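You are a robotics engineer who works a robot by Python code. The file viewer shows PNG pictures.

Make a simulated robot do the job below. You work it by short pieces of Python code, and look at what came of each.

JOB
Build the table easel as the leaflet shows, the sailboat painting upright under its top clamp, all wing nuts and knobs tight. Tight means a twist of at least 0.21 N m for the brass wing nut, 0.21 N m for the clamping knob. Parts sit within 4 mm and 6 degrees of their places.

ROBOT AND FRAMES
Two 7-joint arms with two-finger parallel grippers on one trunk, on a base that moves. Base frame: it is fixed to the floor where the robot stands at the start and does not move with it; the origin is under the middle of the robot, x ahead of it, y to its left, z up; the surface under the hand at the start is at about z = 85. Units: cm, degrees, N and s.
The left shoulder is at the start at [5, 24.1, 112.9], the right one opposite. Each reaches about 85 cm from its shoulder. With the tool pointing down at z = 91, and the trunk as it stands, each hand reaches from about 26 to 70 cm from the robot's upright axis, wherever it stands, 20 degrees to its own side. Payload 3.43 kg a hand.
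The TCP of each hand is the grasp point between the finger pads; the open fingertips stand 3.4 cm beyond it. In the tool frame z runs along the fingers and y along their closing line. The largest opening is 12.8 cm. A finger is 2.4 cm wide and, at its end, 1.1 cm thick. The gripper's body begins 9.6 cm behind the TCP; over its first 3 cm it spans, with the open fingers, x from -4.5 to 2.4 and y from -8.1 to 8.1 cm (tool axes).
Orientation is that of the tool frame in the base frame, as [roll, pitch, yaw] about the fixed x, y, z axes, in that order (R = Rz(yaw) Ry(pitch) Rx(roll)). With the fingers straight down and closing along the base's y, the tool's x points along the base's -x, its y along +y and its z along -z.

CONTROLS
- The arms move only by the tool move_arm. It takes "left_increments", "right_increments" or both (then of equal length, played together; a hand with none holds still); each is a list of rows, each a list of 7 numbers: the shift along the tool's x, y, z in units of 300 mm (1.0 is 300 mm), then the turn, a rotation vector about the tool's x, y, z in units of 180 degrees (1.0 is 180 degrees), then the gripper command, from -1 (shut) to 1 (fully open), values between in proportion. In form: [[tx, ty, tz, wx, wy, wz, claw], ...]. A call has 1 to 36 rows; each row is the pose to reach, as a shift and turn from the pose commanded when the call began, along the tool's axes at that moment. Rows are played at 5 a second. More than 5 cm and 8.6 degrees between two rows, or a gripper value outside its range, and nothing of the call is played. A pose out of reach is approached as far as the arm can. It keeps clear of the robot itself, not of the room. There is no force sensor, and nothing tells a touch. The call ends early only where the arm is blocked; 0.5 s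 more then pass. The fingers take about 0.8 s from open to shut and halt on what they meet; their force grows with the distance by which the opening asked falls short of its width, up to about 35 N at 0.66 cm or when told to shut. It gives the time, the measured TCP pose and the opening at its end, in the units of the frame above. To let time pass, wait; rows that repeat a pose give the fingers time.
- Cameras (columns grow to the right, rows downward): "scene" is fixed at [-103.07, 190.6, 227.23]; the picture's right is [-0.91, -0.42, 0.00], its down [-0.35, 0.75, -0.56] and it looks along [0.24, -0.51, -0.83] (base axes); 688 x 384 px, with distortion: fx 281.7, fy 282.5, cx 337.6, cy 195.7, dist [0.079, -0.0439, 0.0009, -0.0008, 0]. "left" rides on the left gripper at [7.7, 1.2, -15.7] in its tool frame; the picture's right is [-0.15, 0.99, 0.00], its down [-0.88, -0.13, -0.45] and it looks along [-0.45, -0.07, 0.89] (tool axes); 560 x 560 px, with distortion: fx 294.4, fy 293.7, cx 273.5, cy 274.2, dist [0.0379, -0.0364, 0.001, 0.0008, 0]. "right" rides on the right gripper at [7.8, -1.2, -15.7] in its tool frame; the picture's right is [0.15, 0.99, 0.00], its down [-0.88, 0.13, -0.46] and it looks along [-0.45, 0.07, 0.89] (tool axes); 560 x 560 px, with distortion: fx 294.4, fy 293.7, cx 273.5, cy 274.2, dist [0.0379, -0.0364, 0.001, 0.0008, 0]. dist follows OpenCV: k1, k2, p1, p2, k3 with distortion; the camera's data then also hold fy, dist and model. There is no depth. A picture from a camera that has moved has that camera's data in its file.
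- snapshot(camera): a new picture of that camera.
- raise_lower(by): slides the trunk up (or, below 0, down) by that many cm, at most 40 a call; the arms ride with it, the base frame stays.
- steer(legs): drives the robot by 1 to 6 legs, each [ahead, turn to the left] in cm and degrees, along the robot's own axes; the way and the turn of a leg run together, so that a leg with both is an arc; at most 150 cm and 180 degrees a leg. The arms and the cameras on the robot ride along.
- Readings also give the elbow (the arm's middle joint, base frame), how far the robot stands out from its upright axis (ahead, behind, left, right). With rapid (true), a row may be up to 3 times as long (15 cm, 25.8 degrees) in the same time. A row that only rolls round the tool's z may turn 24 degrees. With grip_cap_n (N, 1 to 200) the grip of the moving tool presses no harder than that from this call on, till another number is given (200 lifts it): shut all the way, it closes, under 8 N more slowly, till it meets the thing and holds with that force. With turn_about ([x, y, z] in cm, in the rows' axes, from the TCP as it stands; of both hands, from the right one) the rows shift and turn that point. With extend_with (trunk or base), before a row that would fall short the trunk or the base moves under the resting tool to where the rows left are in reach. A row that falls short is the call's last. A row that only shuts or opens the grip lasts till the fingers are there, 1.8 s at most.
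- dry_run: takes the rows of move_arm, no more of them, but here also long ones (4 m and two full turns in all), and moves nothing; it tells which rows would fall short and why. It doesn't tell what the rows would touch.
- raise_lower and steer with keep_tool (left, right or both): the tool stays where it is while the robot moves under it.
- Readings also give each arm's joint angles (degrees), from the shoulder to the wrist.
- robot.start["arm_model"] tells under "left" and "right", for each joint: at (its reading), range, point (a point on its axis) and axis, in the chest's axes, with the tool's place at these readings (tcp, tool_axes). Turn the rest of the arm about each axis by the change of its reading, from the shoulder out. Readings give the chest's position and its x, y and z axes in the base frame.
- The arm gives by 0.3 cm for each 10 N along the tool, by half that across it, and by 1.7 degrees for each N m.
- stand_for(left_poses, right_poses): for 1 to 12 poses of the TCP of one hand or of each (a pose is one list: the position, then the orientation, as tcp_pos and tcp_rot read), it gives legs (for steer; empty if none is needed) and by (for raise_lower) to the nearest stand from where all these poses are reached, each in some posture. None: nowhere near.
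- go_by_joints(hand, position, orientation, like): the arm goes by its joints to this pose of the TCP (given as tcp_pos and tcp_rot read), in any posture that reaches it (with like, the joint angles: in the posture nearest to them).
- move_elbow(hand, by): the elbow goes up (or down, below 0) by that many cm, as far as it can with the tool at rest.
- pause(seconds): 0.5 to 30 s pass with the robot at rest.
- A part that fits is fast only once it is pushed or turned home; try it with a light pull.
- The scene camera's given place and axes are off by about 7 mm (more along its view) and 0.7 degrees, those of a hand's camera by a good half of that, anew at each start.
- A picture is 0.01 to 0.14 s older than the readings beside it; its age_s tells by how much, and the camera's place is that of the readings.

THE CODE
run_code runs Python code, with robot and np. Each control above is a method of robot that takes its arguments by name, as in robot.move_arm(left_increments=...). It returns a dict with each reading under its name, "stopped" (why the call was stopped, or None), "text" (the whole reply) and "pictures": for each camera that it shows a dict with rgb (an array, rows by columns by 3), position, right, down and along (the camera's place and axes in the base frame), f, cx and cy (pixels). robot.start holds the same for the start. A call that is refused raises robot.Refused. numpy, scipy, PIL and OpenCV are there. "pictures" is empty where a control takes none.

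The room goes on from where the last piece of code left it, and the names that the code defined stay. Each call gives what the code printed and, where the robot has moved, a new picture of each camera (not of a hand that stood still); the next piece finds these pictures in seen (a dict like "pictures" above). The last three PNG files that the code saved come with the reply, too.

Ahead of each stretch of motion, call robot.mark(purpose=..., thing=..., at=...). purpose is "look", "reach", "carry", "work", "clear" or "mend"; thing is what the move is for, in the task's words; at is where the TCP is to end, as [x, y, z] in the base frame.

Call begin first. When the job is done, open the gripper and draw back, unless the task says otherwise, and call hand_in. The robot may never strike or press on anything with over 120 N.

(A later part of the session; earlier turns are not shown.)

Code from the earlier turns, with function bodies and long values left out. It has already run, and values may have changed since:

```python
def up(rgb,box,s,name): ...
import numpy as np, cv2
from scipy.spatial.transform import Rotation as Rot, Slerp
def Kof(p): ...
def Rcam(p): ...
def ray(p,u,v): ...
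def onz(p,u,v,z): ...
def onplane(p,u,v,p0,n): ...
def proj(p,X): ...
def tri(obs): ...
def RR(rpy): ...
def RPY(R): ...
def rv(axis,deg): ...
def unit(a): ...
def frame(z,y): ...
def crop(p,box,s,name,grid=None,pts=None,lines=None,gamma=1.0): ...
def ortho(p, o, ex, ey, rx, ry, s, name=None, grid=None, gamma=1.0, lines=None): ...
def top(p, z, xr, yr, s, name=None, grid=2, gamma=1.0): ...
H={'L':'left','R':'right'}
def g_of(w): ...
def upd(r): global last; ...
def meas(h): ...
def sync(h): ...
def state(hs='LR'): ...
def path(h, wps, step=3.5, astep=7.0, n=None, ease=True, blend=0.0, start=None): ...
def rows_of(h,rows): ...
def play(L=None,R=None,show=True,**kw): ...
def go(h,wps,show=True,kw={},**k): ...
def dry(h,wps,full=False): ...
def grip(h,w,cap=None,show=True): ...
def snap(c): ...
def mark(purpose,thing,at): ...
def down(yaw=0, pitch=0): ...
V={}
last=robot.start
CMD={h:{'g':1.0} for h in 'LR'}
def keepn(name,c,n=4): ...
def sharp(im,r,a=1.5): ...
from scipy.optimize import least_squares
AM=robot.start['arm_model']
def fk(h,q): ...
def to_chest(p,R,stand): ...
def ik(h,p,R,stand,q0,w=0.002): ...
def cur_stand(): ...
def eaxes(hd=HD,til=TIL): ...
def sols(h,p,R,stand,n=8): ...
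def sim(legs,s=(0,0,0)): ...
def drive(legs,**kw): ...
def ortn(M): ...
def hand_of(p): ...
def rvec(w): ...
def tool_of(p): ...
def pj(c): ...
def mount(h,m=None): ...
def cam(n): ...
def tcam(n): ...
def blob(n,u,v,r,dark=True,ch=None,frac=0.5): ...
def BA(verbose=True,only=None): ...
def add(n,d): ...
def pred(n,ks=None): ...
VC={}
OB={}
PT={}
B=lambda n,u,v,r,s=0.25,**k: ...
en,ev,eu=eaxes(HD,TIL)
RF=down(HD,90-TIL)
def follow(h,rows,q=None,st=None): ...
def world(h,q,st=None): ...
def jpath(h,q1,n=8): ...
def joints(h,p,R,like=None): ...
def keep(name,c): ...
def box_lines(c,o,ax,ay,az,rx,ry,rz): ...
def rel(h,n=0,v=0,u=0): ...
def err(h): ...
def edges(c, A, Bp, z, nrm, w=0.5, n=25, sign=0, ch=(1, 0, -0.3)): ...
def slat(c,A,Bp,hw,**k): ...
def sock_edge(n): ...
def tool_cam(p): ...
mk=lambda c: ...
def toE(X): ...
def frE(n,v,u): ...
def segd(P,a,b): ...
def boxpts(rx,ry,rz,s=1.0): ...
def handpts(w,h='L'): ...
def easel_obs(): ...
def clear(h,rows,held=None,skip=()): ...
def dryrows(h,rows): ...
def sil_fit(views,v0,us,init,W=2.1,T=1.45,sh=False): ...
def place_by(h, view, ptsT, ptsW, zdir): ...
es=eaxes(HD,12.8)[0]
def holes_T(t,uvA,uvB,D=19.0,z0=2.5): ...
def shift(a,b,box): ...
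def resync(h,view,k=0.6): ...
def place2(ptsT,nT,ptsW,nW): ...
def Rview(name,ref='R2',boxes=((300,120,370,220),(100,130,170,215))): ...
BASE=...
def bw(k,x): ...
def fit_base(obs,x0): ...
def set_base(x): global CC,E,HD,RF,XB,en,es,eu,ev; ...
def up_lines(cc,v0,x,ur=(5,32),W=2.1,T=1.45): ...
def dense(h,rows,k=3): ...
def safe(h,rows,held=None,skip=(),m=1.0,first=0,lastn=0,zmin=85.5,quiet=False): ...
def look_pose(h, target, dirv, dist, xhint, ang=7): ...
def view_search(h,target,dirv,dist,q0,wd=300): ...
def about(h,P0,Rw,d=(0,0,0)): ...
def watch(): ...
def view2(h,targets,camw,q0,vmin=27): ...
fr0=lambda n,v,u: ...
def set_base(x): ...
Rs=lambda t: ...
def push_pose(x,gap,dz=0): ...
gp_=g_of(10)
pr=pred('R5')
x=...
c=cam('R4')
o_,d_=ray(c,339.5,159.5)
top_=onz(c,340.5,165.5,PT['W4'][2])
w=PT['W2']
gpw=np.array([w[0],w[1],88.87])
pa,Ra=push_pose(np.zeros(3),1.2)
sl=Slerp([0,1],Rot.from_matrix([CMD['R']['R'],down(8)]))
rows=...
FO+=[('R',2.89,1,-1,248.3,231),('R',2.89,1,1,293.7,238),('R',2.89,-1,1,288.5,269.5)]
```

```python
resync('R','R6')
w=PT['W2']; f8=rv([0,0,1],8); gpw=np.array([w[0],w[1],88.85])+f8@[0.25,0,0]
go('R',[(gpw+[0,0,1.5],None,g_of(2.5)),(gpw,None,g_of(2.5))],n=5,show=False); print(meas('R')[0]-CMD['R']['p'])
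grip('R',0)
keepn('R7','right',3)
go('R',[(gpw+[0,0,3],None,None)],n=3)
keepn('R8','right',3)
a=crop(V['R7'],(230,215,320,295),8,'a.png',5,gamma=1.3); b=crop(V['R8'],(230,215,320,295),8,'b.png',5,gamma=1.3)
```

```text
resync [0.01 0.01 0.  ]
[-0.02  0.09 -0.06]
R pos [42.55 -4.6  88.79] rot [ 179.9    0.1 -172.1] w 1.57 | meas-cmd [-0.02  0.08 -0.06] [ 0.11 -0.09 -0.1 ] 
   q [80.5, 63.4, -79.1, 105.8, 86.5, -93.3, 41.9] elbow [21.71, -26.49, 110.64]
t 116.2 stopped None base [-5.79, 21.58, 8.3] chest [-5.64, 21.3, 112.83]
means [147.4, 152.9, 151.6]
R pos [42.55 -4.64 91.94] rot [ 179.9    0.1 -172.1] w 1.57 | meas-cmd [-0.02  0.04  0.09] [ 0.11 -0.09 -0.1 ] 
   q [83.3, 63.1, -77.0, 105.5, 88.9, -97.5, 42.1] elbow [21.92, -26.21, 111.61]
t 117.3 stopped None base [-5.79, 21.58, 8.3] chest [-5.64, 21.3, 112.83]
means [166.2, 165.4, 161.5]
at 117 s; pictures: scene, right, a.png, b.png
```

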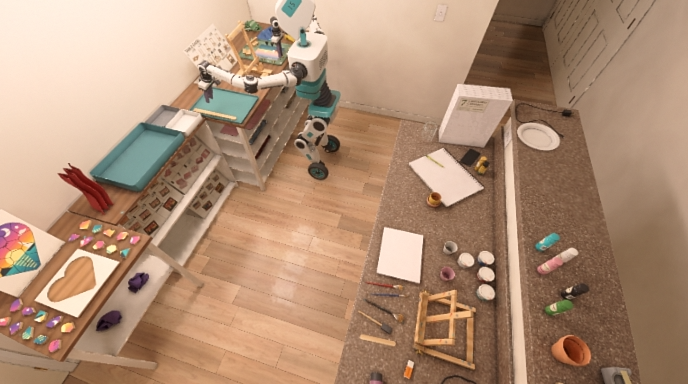

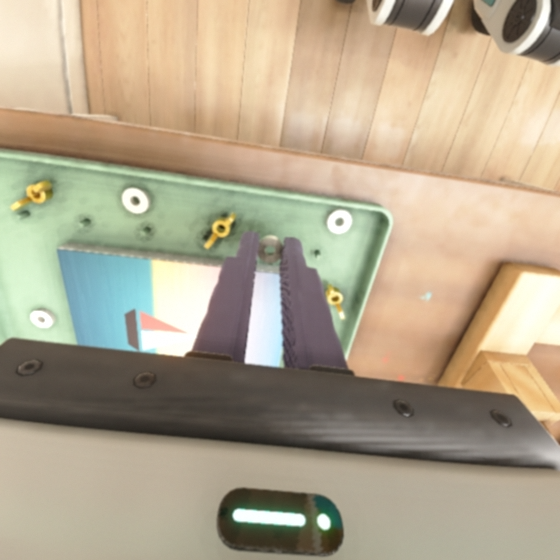

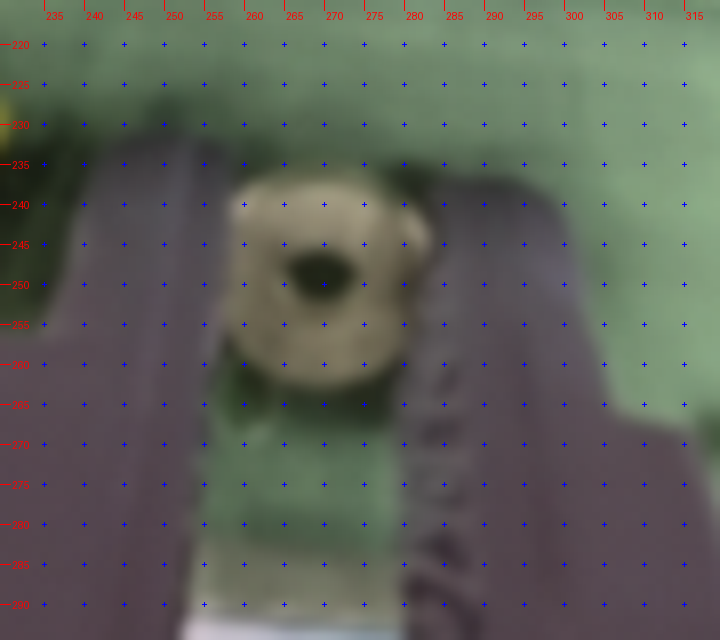

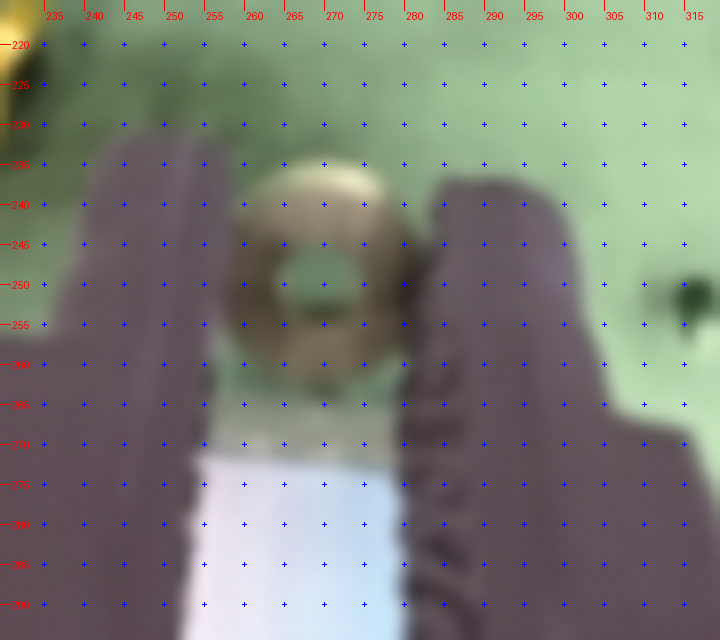

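```python
t=tcam('R8'); wT=onz(t,269.6,250.2,3.04); print(wT)
STUD={'LL':(-3.22,9.5,4.33),'RL':(-3.22,-9.5,4.38),'LU':(-3.0,9.52,29.35),'RU':(-2.95,-9.55,29.37)}
q=np.array(last['right_joint angles'])
for k,s in STUD.items():
    for back in (1,6):
        print(k,back,[a.round(0) if hasattr(a,'round') else a for a in ik('R',frE(*s)-es*(3.4+back),RF,cur_stand(),np.array([70,10,-85,115,-10,-95,70.]))])
p0=CMD['R']['p']; R0_=CMD['R']['R']; sl=Slerp([0,1],Rot.from_matrix([R0_,RF])); Rs=lambda t:sl([t]).as_matrix()[0]
pv=frE(*STUD['LL'])-es*(3.4+3.2)-ev*5+eu*2.5
rows=path('R',[([43,-2,96],Rs(.12),None),([42.5,9,100.5],Rs(.6),None),([39,21,101],Rs(.95),None),(pv,RF,None)],blend=.8)
print(pv); follow('R',rows[::2]); safe('R',rows,m=1.5)
```

```text
[0.14 0.02 3.04]
LL 1 [array([  60.,   -2.,  -88.,  111.,  -18., -110.,   81.]), np.float64(0.0)]
LL 6 [array([  50.,   -6.,  -85.,  117.,  -31., -115.,   69.]), np.float64(0.0)]
RL 1 [array([ 59.,  38., -85., 139., -16., -99.,  83.]), np.float64(0.0)]
RL 6 [array([  57.,   32.,  -88.,  144.,  -21., -110.,   80.]), np.float64(2.0)]
LU 1 [array([  88.,   -8.,  -61.,   99.,    7., -111.,   63.]), np.float64(0.0)]
LU 6 [array([ 104.,   -4.,  -70.,  105.,   27., -115.,   81.]), np.float64(0.0)]
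RU 1 [array([  84.,   26.,  -50.,  125.,   23., -107.,   59.]), np.float64(0.0)]
RU 6 [array([  90.,   27.,  -51.,  132.,   30., -115.,   65.]), np.float64(0.0)]
[ 39.1   30.46 100.96]
[42.7 -3.8 93.2] [ 85.  64. -76. 108.  88. -97.  44.] 0.0
[42.9 -0.2 96.7] [ 87.  64. -73. 118.  83. -94.  53.] 0.0
[42.7  3.6 98.3] [ 87.  63. -73. 129.  73. -90.  64.] 0.0
[42.6  7.4 99.8] [ 86.  58. -74. 137.  58. -90.  75.] 0.0
[ 41.6  12.2 100.6] [ 84.  48. -79. 143.  39. -98.  87.] 0.0
[ 39.9  17.9 100.9] [  82.   32.  -90.  144.   17. -110.   96.] 0.0
[ 39.   23.9 101. ] [  93.   15. -106.  136.   16. -115.  112.] 0.0
[ 39.1  29.3 101. ] [  94.    4. -106.  126.   17. -115.  114.] 0.0
clearance 1.3 at stlC row 14 of 16, lowest 88.9 NOT OK
at 117 s; pictures: none, as the robot has not moved
```

```python
def ikm(h,p,R,stand,q0,mg=30):
    pc,Rc=to_chest(p,R,stand); rg=np.array(AM[H[h]]['range'])
    def f(q):
        a,B_,pts=fk(h,q); m=np.minimum(q-rg[:,0],rg[:,1]-q)[:6]
        return np.r_[(a-pc)*10,Rot.from_matrix(B_@Rc.T).as_rotvec()*300,0.002*np.maximum(0,mg-m)**2]
    s=least_squares(f,np.clip(q0,rg[:,0]+1,rg[:,1]-1),bounds=(rg[:,0],rg[:,1]),max_nfev=80); q=s.x
    return q,round(float(np.minimum(q-rg[:,0],rg[:,1]-q)[:6].min())),round(float(np.linalg.norm(s.fun[:6])/10),2)
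st0=np.array(cur_stand())
for bk_ in (0,4.5):
  for dz in (0,):
    st=st0+np.r_[-bk_*np.cos(np.radians(8.3)),-bk_*np.sin(np.radians(8.3)),0,dz]; print('back',bk_,dz)
    for k,s in STUD.items():
        o=[]
        for back in (0,5):
            q,m,e=ikm('R',frE(*s)-es*(3.4+back),RF,st,np.array([60,10,-70,115,-20,-90,60.])); o.append((q.round(0).tolist(),m,e))
        print('  ',k,o)
    for k in ('N2','W4','W6','N4'):
        q,m,e=ikm('R',[*PT[k][:2],92],down(8),st,np.array([85,40,-77,70,88,-95,40.])); print('  ',k,q.round(0),m,e)
```

```text
back 0 0
   LL [([36.0, -6.0, -70.0, 109.0, -40.0, -95.0, 58.0], 17, 0.0), ([27.0, -10.0, -71.0, 116.0, -50.0, -98.0, 51.0], 13, 0.0)]
   RL [([31.0, 30.0, -58.0, 138.0, -25.0, -89.0, 60.0], 6, 0.0), ([24.0, 25.0, -59.0, 144.0, -34.0, -94.0, 53.0], 0, 0.94)]
   LU [([108.0, -0.0, -79.0, 98.0, 31.0, -101.0, 85.0], 14, 0.01), ([72.0, -23.0, -47.0, 104.0, -21.0, -115.0, 39.0], 0, 0.05)]
   RU [([105.0, 36.0, -75.0, 124.0, 37.0, -94.0, 78.0], 20, 0.0), ([122.0, 38.0, -85.0, 131.0, 48.0, -94.0, 89.0], 13, 0.0)]
   N2 [ 100.   35. -103.   67.  100.  -87.   31.] 28 0.0
   W4 [ 102.   41. -103.   82.   99.  -86.   39.] 29 0.0
   W6 [ 102.   54. -107.   53.  100.  -88.   -2.] 27 0.0
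   N4 [ 118.   77. -119.   91.   96.  -88.   13.] 27 0.0
back 4.5 0
   LL [([46.0, -3.0, -71.0, 103.0, -30.0, -94.0, 66.0], 20, 0.0), ([36.0, -7.0, -69.0, 111.0, -41.0, -96.0, 56.0], 16, 0.0)]
   RL [([44.0, 34.0, -65.0, 130.0, -17.0, -86.0, 69.0], 14, 0.0), ([29.0, 27.0, -55.0, 139.0, -25.0, -89.0, 55.0], 5, 0.0)]
   LU [([107.0, 0.0, -80.0, 90.0, 29.0, -94.0, 82.0], 21, 0.0), ([119.0, 1.0, -87.0, 98.0, 42.0, -96.0, 92.0], 19, 0.01)]
   RU [([92.0, 31.0, -63.0, 116.0, 27.0, -92.0, 66.0], 23, 0.0), ([108.0, 36.0, -75.0, 123.0, 39.0, -94.0, 78.0], 21, 0.0)]
   N2 [  98.   25. -105.   46.  103.  -87.   20.] 28 0.0
   W4 [ 100.   34. -103.   66.  100.  -87.   32.] 28 0.0
   W6 [  99.   38. -113.   26.  109.  -88.  -14.] 24 0.0
   N4 [ 111.   68. -114.   80.   98.  -87.   10.] 28 0.0
at 117 s; pictures: none, as the robot has not moved
```

```python
for bk_,dz in ((5,5),(5,9)):
    st=st0+np.r_[-bk_*np.cos(np.radians(8.3)),-bk_*np.sin(np.radians(8.3)),0,dz]; print('back',bk_,dz)
    for k,s in STUD.items():
        o=[]
        for back in (0,6):
            q,m,e=ikm('R',frE(*s)-es*(3.4+back),RF,st,np.array([80,10,-70,115,10,-90,60.])); o.append((q.round(0).tolist(),m,e))
        print('  ',k,o)
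    for k in ('N2','W4','W6'):
        q,m,e=ikm('R',[*PT[k][:2],88.8],down(8),st,np.array([85,40,-77,70,88,-95,40.])); print('  ',k,q.round(0),m,e)
print(last['trunk travel left (down, up)'])
```

```text
back 5 5
   LL [([46.0, -0.0, -78.0, 99.0, -30.0, -90.0, 75.0], 23, 0.0), ([32.0, -4.0, -73.0, 108.0, -43.0, -93.0, 63.0], 19, 0.0)]
   RL [([55.0, 38.0, -85.0, 125.0, -19.0, -85.0, 87.0], 19, 0.0), ([37.0, 36.0, -72.0, 136.0, -28.0, -89.0, 73.0], 8, 0.0)]
   LU [([112.0, 1.0, -95.0, 93.0, 35.0, -88.0, 95.0], 24, 0.0), ([126.0, -0.0, -101.0, 102.0, 48.0, -90.0, 106.0], 23, 0.0)]
   RU [([87.0, 34.0, -68.0, 118.0, 22.0, -90.0, 70.0], 25, 0.0), ([114.0, 38.0, -90.0, 129.0, 37.0, -90.0, 90.0], 15, 0.0)]
   N2 [ 83.  23. -87.  42.  85. -86.  19.] 29 0.0
   W4 [ 84.  33. -89.  63.  86. -86.  31.] 29 0.0
   W6 [ 81.  34. -65.  16.  69. -88. -19.] 14 0.01
back 5 9
   LL [([46.0, 1.0, -83.0, 94.0, -31.0, -89.0, 82.0], 24, 0.0), ([32.0, -1.0, -77.0, 104.0, -44.0, -91.0, 70.0], 22, 0.0)]
   RL [([53.0, 37.0, -89.0, 120.0, -24.0, -82.0, 92.0], 24, 0.0), ([39.0, 38.0, -80.0, 131.0, -32.0, -87.0, 82.0], 13, 0.0)]
   LU [([108.0, 1.0, -97.0, 95.0, 30.0, -89.0, 98.0], 24, 0.0), ([118.0, -1.0, -100.0, 104.0, 40.0, -95.0, 107.0], 20, 0.01)]
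   RU [([74.0, 31.0, -61.0, 121.0, 12.0, -90.0, 65.0], 23, 0.0), ([105.0, 38.0, -89.0, 131.0, 28.0, -92.0, 91.0], 13, 0.0)]
   N2 [ 78.  21. -80.  39.  79. -84.  17.] 31 0.0
   W4 [ 76.  32. -82.  61.  79. -85.  30.] 30 0.0
   W6 [ 78.  30. -69.   9.  74. -82. -22.] 7 0.28
[-30.0, 10.1]
at 117 s; pictures: none, as the robot has not moved
```

```python
def carry_cmd(before,after):
    pass
mark('carry','washer',frE(*STUD['LL'])-es*2)
r=upd(robot.raise_lower(by=5)); 
r=drive([[-5,0]])
print(last['trunk travel left (down, up)'])
p0=CMD['R']['p']; R0_=CMD['R']['R']; sl=Slerp([0,1],Rot.from_matrix([R0_,RF])); Rs=lambda t:sl([t]).as_matrix()[0]
pv=frE(*STUD['LL'])-es*(3.4+3.5)-ev*4.5+eu*2.2
rows=path('R',[([39.5,8,101],Rs(.5),None),([37.5,20,101.5],Rs(.92),None),(pv,RF,None)],blend=.8)
print(pv); follow('R',rows[::2]); 
if safe('R',rows,m=1.5):
    play(R=rows); keepn('R9','right',4); V['R9']['loaded']=True
    c=cam('R9'); crop(c,(60,0,560,380),2.8,'a.png',20,pts=proj(c,[bw(k,XB) for k in ('sLfo','sLfi','sRfi','bLi','bLo')]+[frE(*STUD['LL']),frE(*STUD['RL'])]))
```

```text
L pos [ 42.97  75.78 105.98] rot [-179.9   17.  -170.2] w 3.59 | meas-cmd [0. 0. 0.] [0. 0. 0.] 
   q [107.1, 53.2, -98.9, 58.8, 94.3, -82.6, 6.8] elbow [6.71, 71.14, 123.63]
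R pos [37.62 -5.26 96.77] rot [ 179.9    0.1 -172.1] w 1.57 | meas-cmd [0. 0. 0.] [0. 0. 0.] 
   q [84.7, 63.1, -78.5, 105.6, 89.5, -97.1, 42.2] elbow [17.14, -26.95, 116.51]
t 119.7 stopped None base [-10.58, 20.55, 8.1] chest [-10.6, 20.64, 117.68]
[-34.9, 5.2]
[ 38.67  30.89 100.73]
[37.8 -4.2 97.1] [ 85.  63. -78. 109.  88. -95.  45.] 0.0
[38.4  0.2 98.5] [ 85.  63. -77. 119.  79. -89.  55.] 0.0
[39.   4.6 99.9] [ 84.  59. -77. 127.  66. -86.  67.] 0.0
[ 39.3   9.1 101. ] [ 82.  53. -79. 134.  49. -88.  78.] 0.0
[ 38.5  13.8 101.2] [ 79.  43. -85. 138.  28. -95.  89.] 0.0
[ 37.8  18.6 101.4] [  76.   32.  -94.  136.    7. -103.   95.] 0.0
[ 38.   24.4 101.2] [  75.   19.  -98.  127.   -2. -106.   97.] 0.0
[ 38.5  29.8 100.8] [  74.    9.  -99.  116.   -4. -106.   98.] 0.0
clearance 1.8 at stlC row 14 of 16, lowest 93.5 OK
R pos [ 38.5   30.81 100.64] rot [ 179.2   77.  -171.3] w 1.57 | meas-cmd [-0.17 -0.08 -0.09] [0.15 0.23 0.31] 
   q [74.5, 7.5, -100.0, 113.7, -4.2, -105.3, 98.6] elbow [27.31, -0.63, 108.55]
t 123.4 stopped None base [-10.61, 20.54, 8.1] chest [-10.58, 20.55, 117.49]
means [162.8, 169.2, 152.6, 167.0]
at 123 s; pictures: scene, right, left, a.png
```

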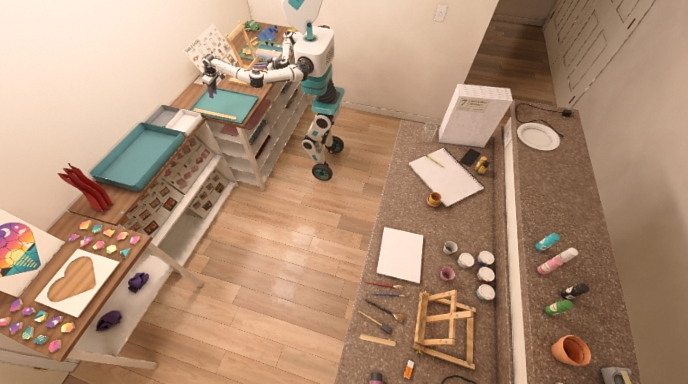

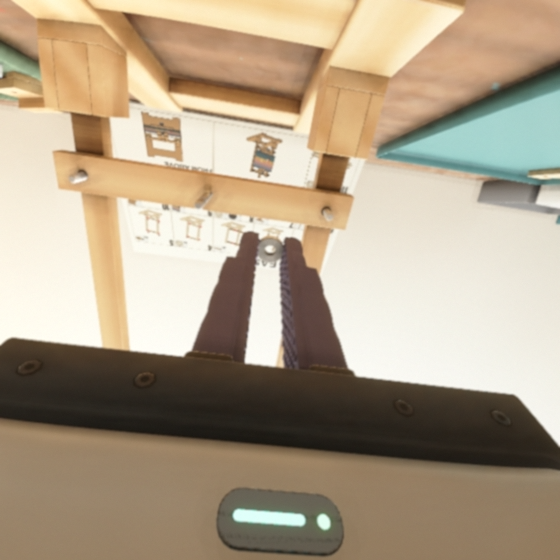

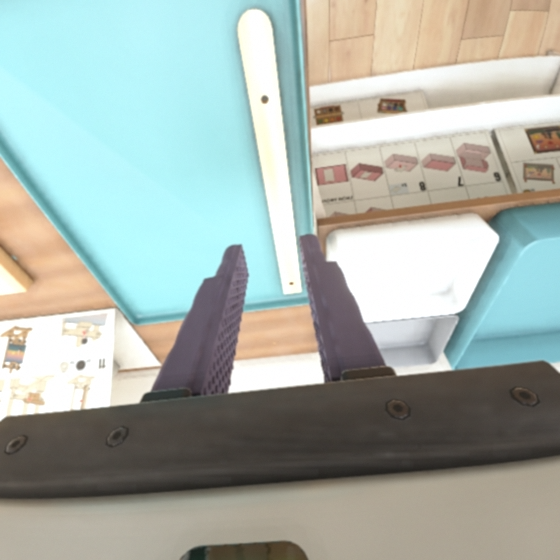

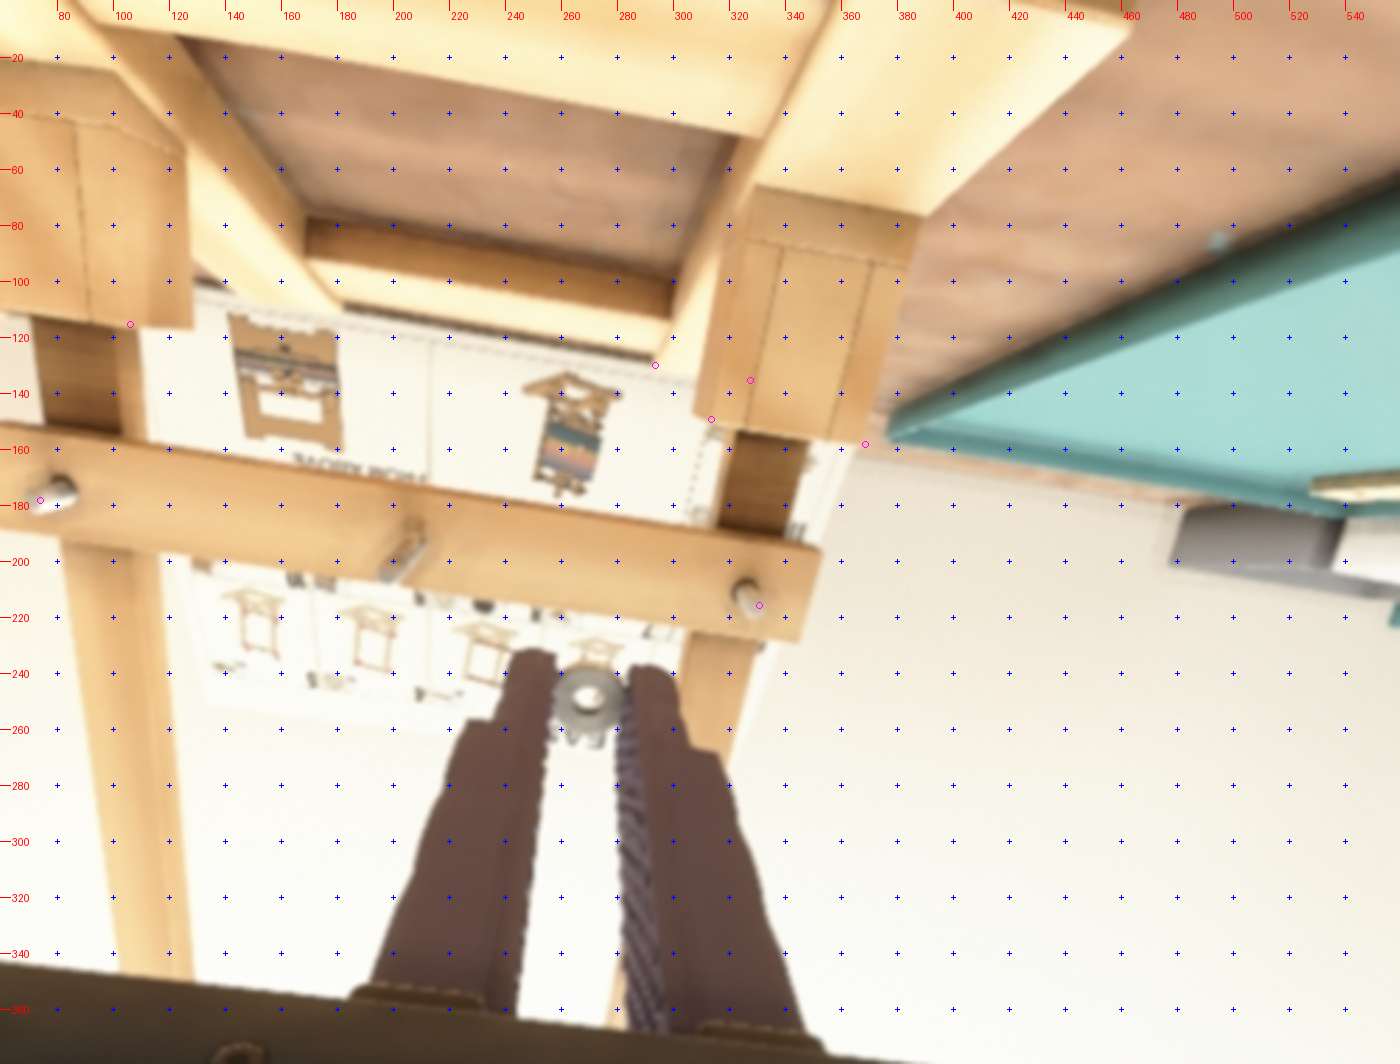

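```python
def enh(p,box,s,name,grid=5,pts=None,lines=None):
    rgb=p['rgb'].astype(float); b=[int(round(a)) for a in box]; sub=rgb[max(0,b[1]):b[3],max(0,b[0]):b[2]]
    lo,hi=np.percentile(sub,.5),np.percentile(sub,99.5); out=np.clip((rgb-lo)/(hi-lo)*255,0,255).astype(np.uint8)
    return crop(out,box,s,name,grid,pts,lines)
enh(V['R9'],(285,115,385,245),9,'a.png')
enh(V['R9'],(30,90,135,200),9,'b.png')
enh(V['R9'],(130,0,480,190),4,'c.png',10,pts=pred('R9').values())
```

```text
at 123 s; pictures: a.png, b.png, c.png
```

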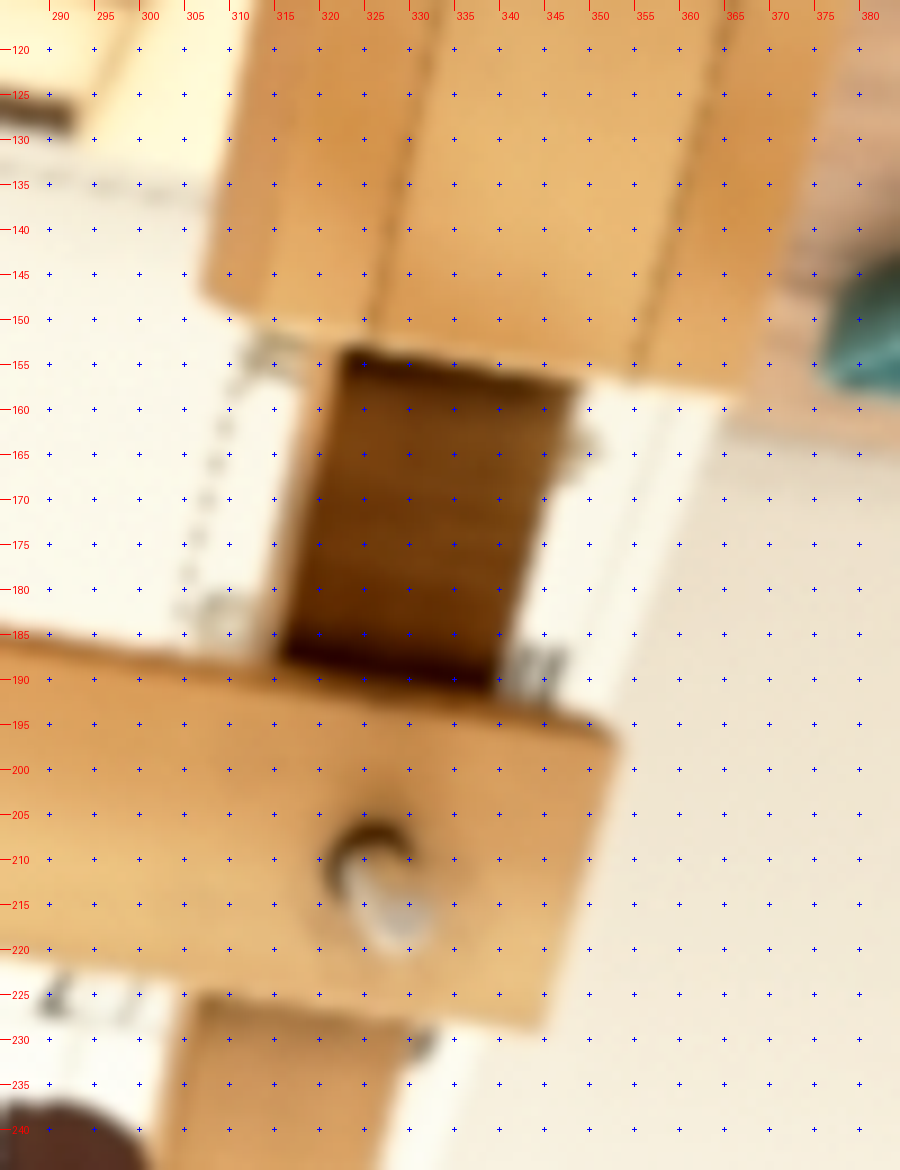

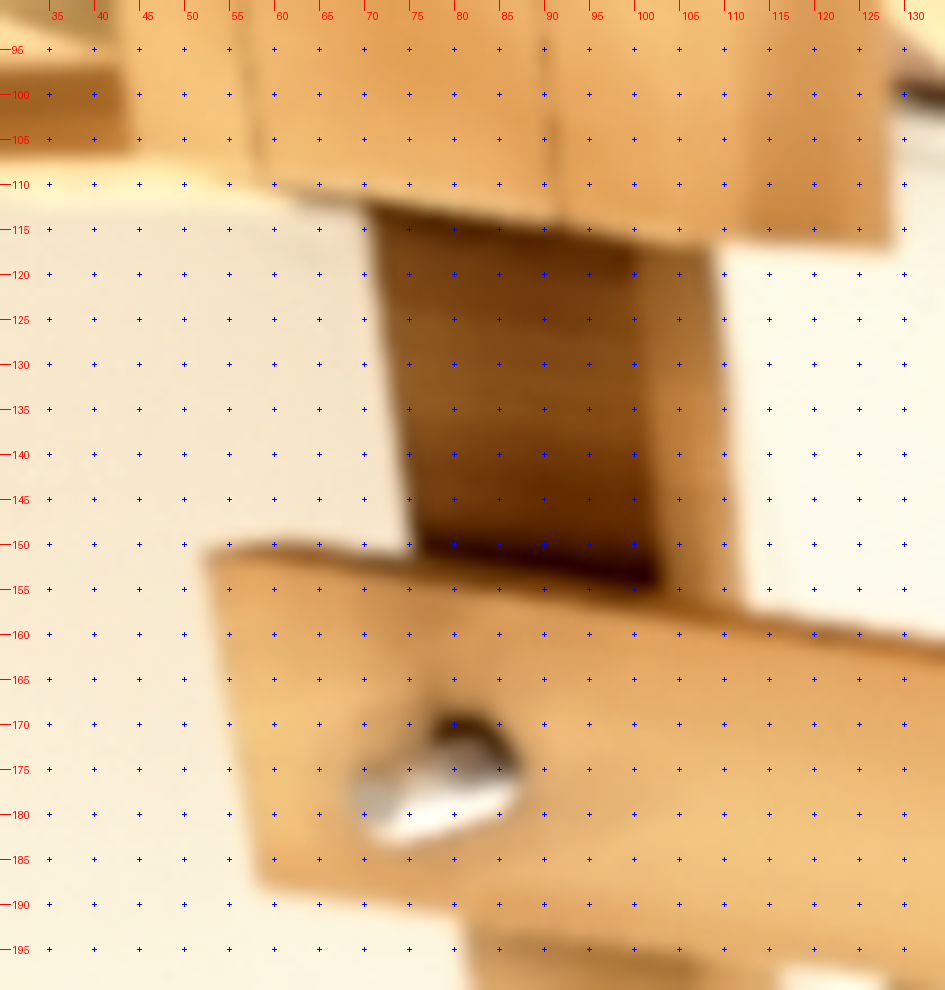

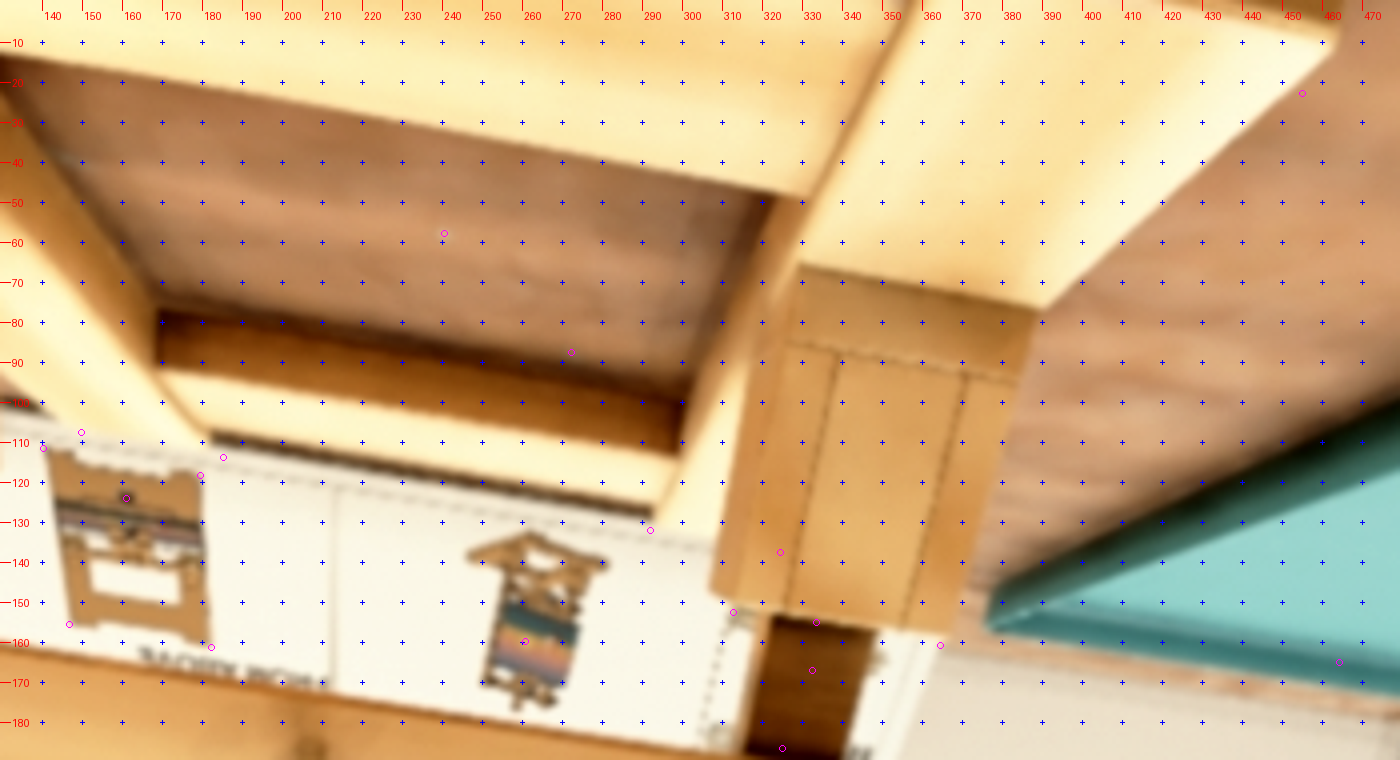

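```python
pr=pred('R9')
add('R9',{'lab':B('R9',*pr['lab'],3.5,.5),'lsun':B('R9',*pr['lsun'],3.5,.6,dark=False,ch=[.3,.7,0]),'la1':(147,156),'la2':(182.3,160.7),'la4':(140.7,112),'spot1':(240.5,58,.7)})
BA(verbose=False); print(VC['R9'])
for k,s in STUD.items(): BASE[k]=fr0(*s)
c=cam('R9')
x=fit_base([(c,{'sLfo':(366.8,158.3),'sLfi':(312.7,149.7),'sRfo':(44.3,107),'railLo':(463.5,11.5),'LL':(329.2,216.7),'RL':(71.7,178)}),(cam('R5'),{'bRo':(24.7,240),'railRo':(431.3,294),'bRi':(51,284)})],XB); set_base(x)
tip=onplane(c,329.2,216.7,frE(-3.22,0,0),en); print(toE(tip),toE(onplane(c,71.7,178,frE(-3.22,0,0),en)))
resync('R','R9',.8)
wR=wT+[0,0,.42]
tg=tip-es*.35-RF@wR
go('R',[(tg-es*1.2+eu*.3,RF,None),(tg,RF,None)],blend=.4,n=5)
keepn('R10','right',6); V['R10']['loaded']=True
enh(V['R10'],(235,205,305,275),14,'a.png',pts=proj(cam('R10'),[tip]))
print(proj(tcam('R10'),[wT,wR,wR+[0,0,.35]]))
```

```text
[-0.01 -0.   -0.01  0.    0.01 -0.01]
base shift [-1.16 -0.42  0.53] res [ 0.6  0.2 -0.2  0.   0.1 -0.7  2.1 -5.1  0.6 -1.2  1.9  0.3 -3.4 -1.5  0.9 -0.6 -1.4 -1.1]
[-3.22  9.47  4.43] [-3.22 -9.63  4.38]
resync [-0.12 -0.04 -0.11]
R pos [40.61 35.77 98.3 ] rot [ 179.3   77.  -171.9] w 1.57 | meas-cmd [-0.05  0.08  0.18] [ 0.13  0.22 -0.11] 
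   q [71.8, -0.4, -100.5, 99.0, -5.3, -99.4, 99.5] elbow [26.44, 3.59, 107.59]
t 124.8 stopped None base [-10.61, 20.54, 8.1] chest [-10.63, 20.55, 117.96]
means [172.6, 160.4, 161.3, 170.7, 169.0, 165.7]
[[269.59 250.2 ]
 [269.66 247.85]
 [269.71 245.96]]
at 125 s; pictures: scene, right, a.png
```

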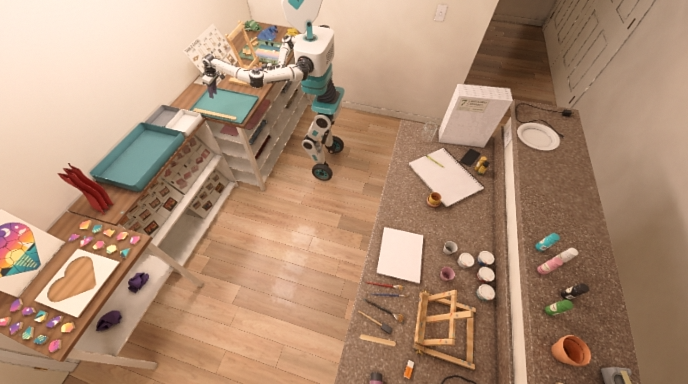

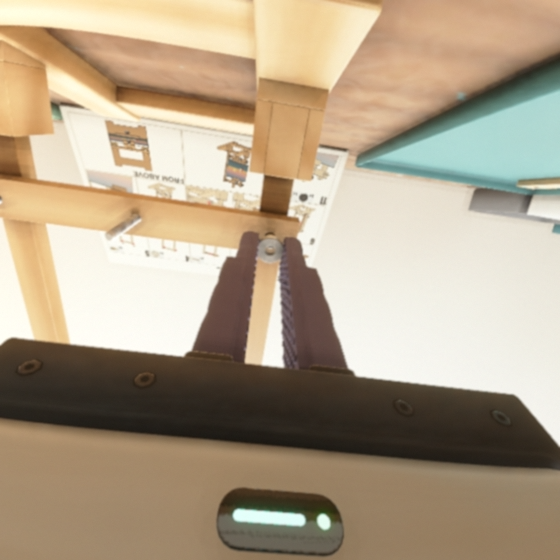

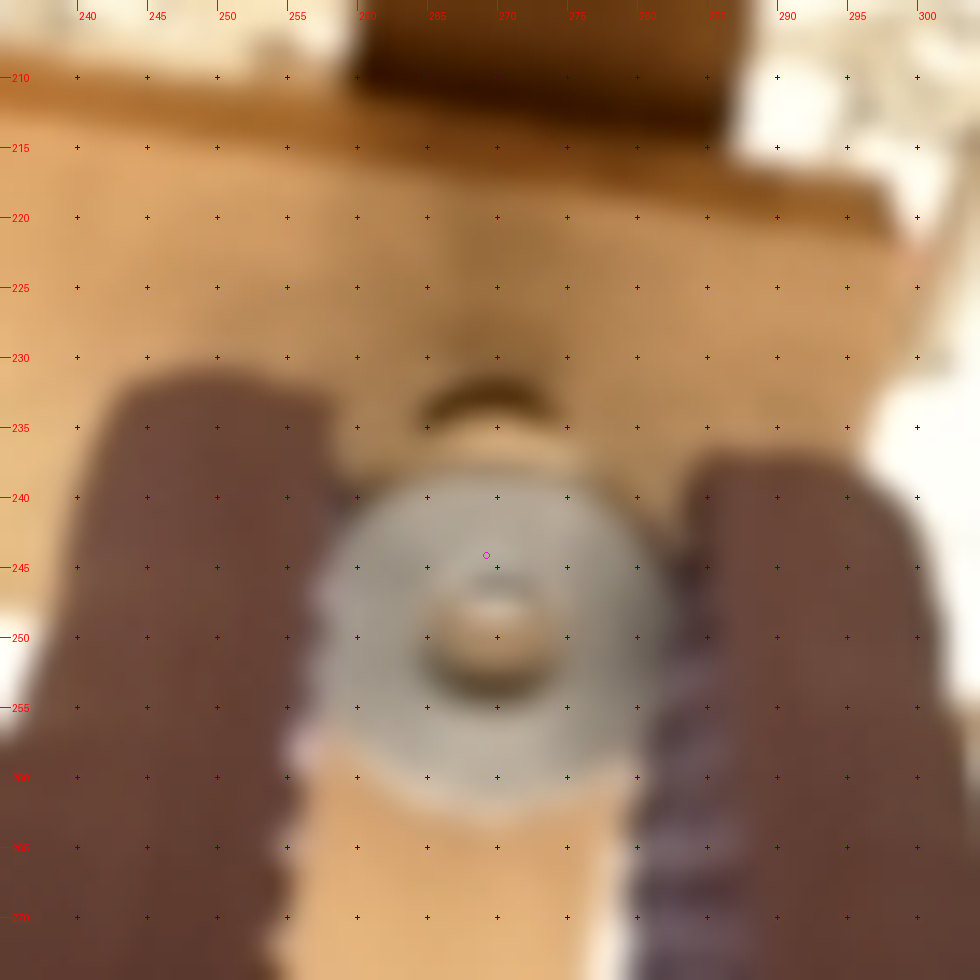

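```python
mark('work','washer',CMD['R']['p']+es*1.8)
p1=rel('R',0,0,-.1)
play(R=[(p1+es*s,RF,-1) for s in (0.05,.35,.7,1.0)]); print(err('R'))
keepn('R11','right',4); V['R11']['loaded']=True
enh(V['R11'],(235,205,305,275),12,'a.png')
```

```text
R pos [41.59 35.63 97.98] rot [ 179.2   77.2 -171.9] w 1.57 | meas-cmd [-0.01 -0.21  0.17] [ 0.18  0.03 -0.01] 
   q [71.7, 0.0, -100.3, 97.3, -5.5, -97.4, 99.6] elbow [26.15, 3.59, 107.76]
t 126.0 stopped None base [-10.61, 20.54, 8.1] chest [-10.66, 20.57, 117.96]
(array([-0.08, -0.21,  0.16]), array([ 0.18, -0.  ,  0.02]))
means [160.9, 165.1, 165.2, 164.8]
at 126 s; pictures: scene, right, a.png
```

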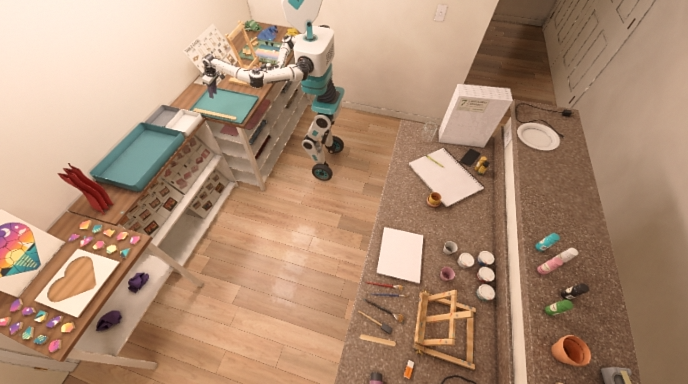

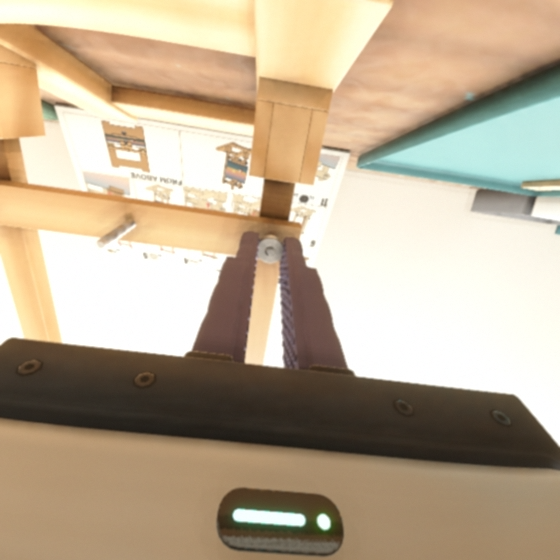

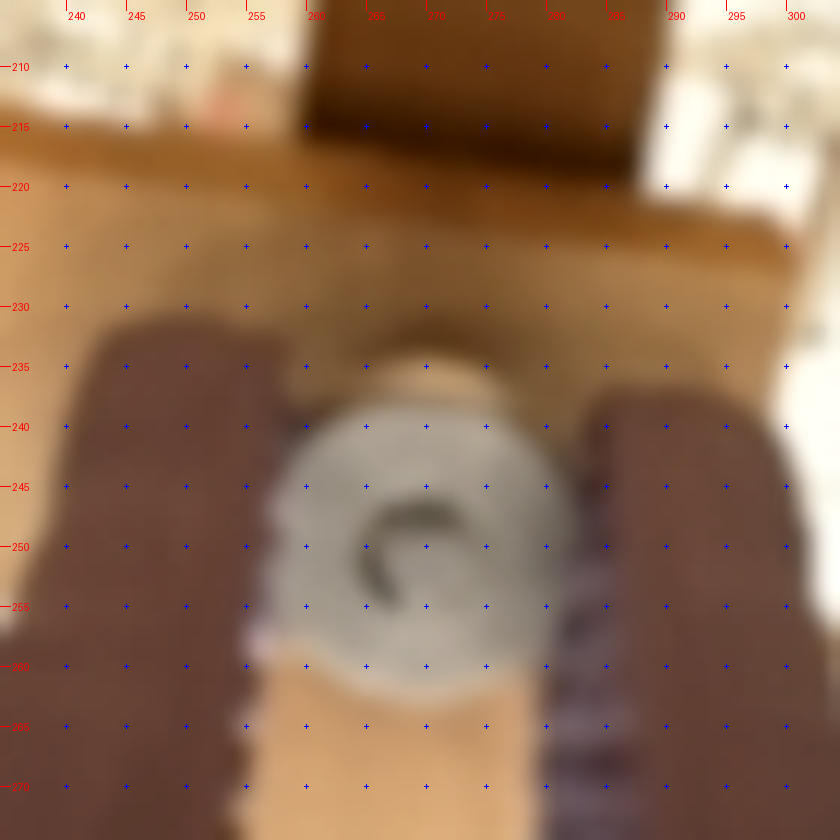

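```python
p1=CMD['R']['p']+es*.85
play(R=[(CMD['R']['p']+es*.45,RF,-1),(p1,RF,-1)],show=False); print(err('R'))
keepn('R12','right',2); V['R12']['loaded']=True
g1=g_of(2.6)
mark('clear','washer',p1-es*4)
play(R=[(p1,RF,g1)]*3+path('R',[(p1-es*3.5,RF,g1)],start=(p1,RF,g1),n=3),show=False)
keepn('R13','right',3)
enh(V['R12'],(235,205,305,275),10,'a.png'); enh(V['R13'],(235,195,305,265),10,'b.png')
```

```text
(array([-0.13, -0.12,  0.17]), array([ 0.15,  0.2 , -0.28]))
means [152.9, 162.6]
means [174.2, 169.5, 176.0]
at 129 s; pictures: scene, right, a.png, b.png
```

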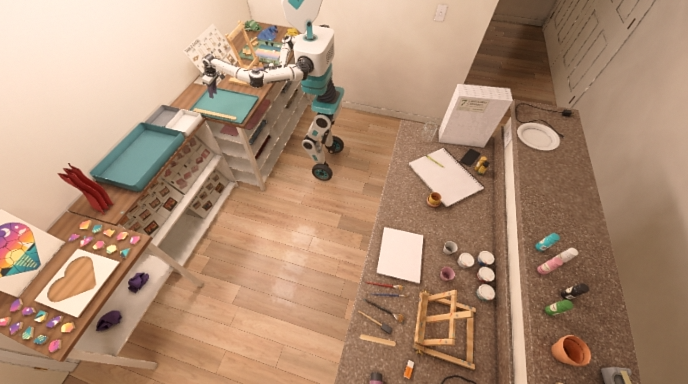

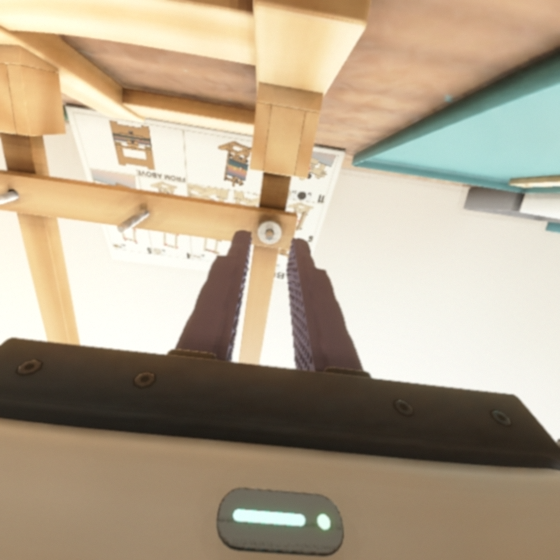

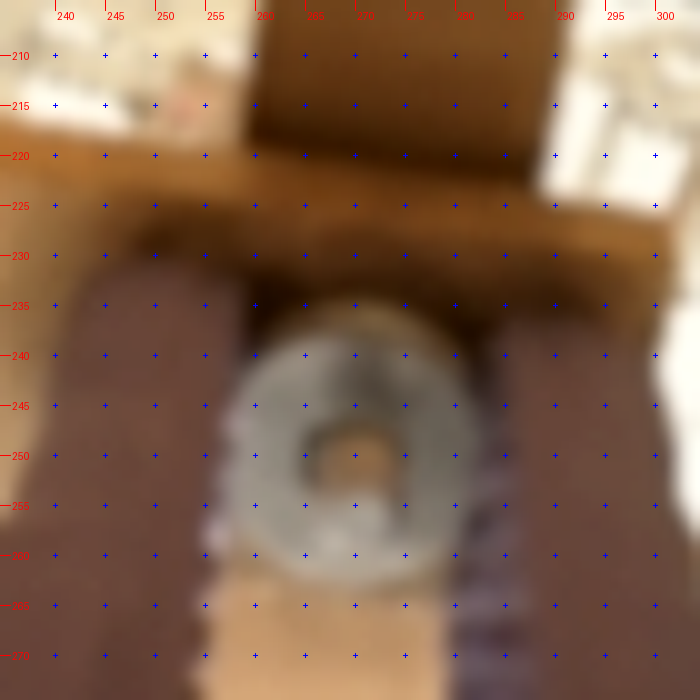

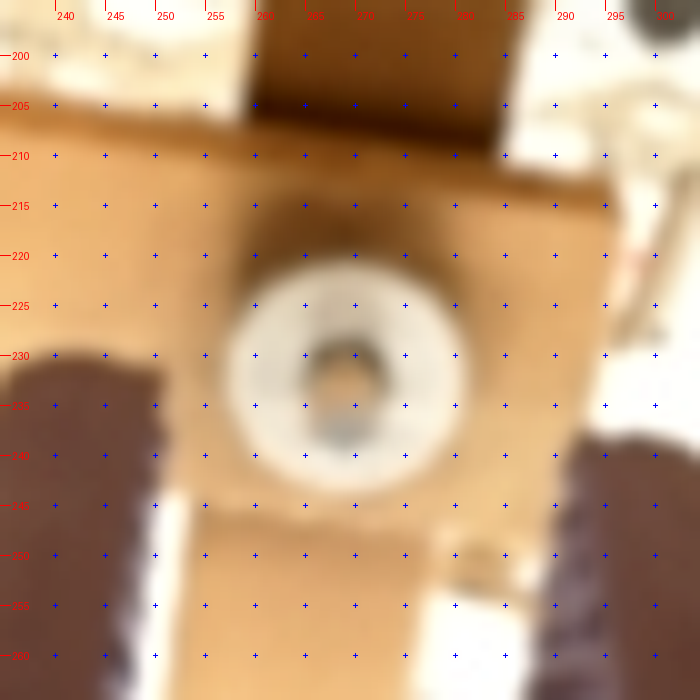

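```python
def Rsl(Ra,Rb):
    sl=Slerp([0,1],Rot.from_matrix([Ra,Rb])); return lambda t:sl([t]).as_matrix()[0]
def to_tray(gp,Rg,w,hover=2.0,src='LL'):
    Rs=Rsl(CMD['R']['R'],Rg); g=g_of(w)
    wp={'LL':[(frE(-11.5,4,6.5),Rs(.02),None),([37.5,19,101.5],Rs(.1),None),([39.5,7,100.5],Rs(.5),g)],
        'RL':[([39.8,10,101],Rs(.25),None)],
        'LU':[(frE(-12,3,27.5),Rs(.02),None),([42,17,117],Rs(.1),None),([42,6,107],Rs(.5),g)],
        'RU':[([45,11,117],Rs(.15),None),([43,4,107],Rs(.55),g)]}[src]
    return path('R',wp+[(gp+[0,0,7.5],Rg,g),(gp+[0,0,hover],Rg,g)],blend=.8)
for k in ('W3','W6'): PT[k]=onz(cam('R6'),*OB[k]['R6'][:2],85.8)
w=PT['W3']; gpw=np.array([w[0],w[1],88.85]); print(w)
rows=to_tray(gpw,down(8),2.7)
mark('reach','washer',gpw)
if safe('R',rows,m=1.2,first=1):
    play(R=rows); keepn('R14','right',3); V['R14']['loaded']=True
    crop(V['R14'],(150,170,400,320),5,'a.png',10,gamma=1.3,pts=pred('R14').values())
```

```text
[ 42.66 -14.65  85.8 ]
clearance 2.3 at stlC row 2 of 20, lowest 87.4 OK
R pos [ 42.87 -14.43  90.98] rot [-180.    -0.1 -171.8] w 2.68 | meas-cmd [0.21 0.22 0.13] [-0.01  0.1   0.2 ] 
   q [77.8, 65.3, -79.7, 87.7, 84.9, -89.0, 21.8] elbow [15.77, -27.83, 115.31]
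t 132.9 stopped None base [-10.61, 20.54, 8.1] chest [-10.65, 20.65, 117.95]
means [161.1, 162.2, 168.2]
at 133 s; pictures: scene, right, a.png
```

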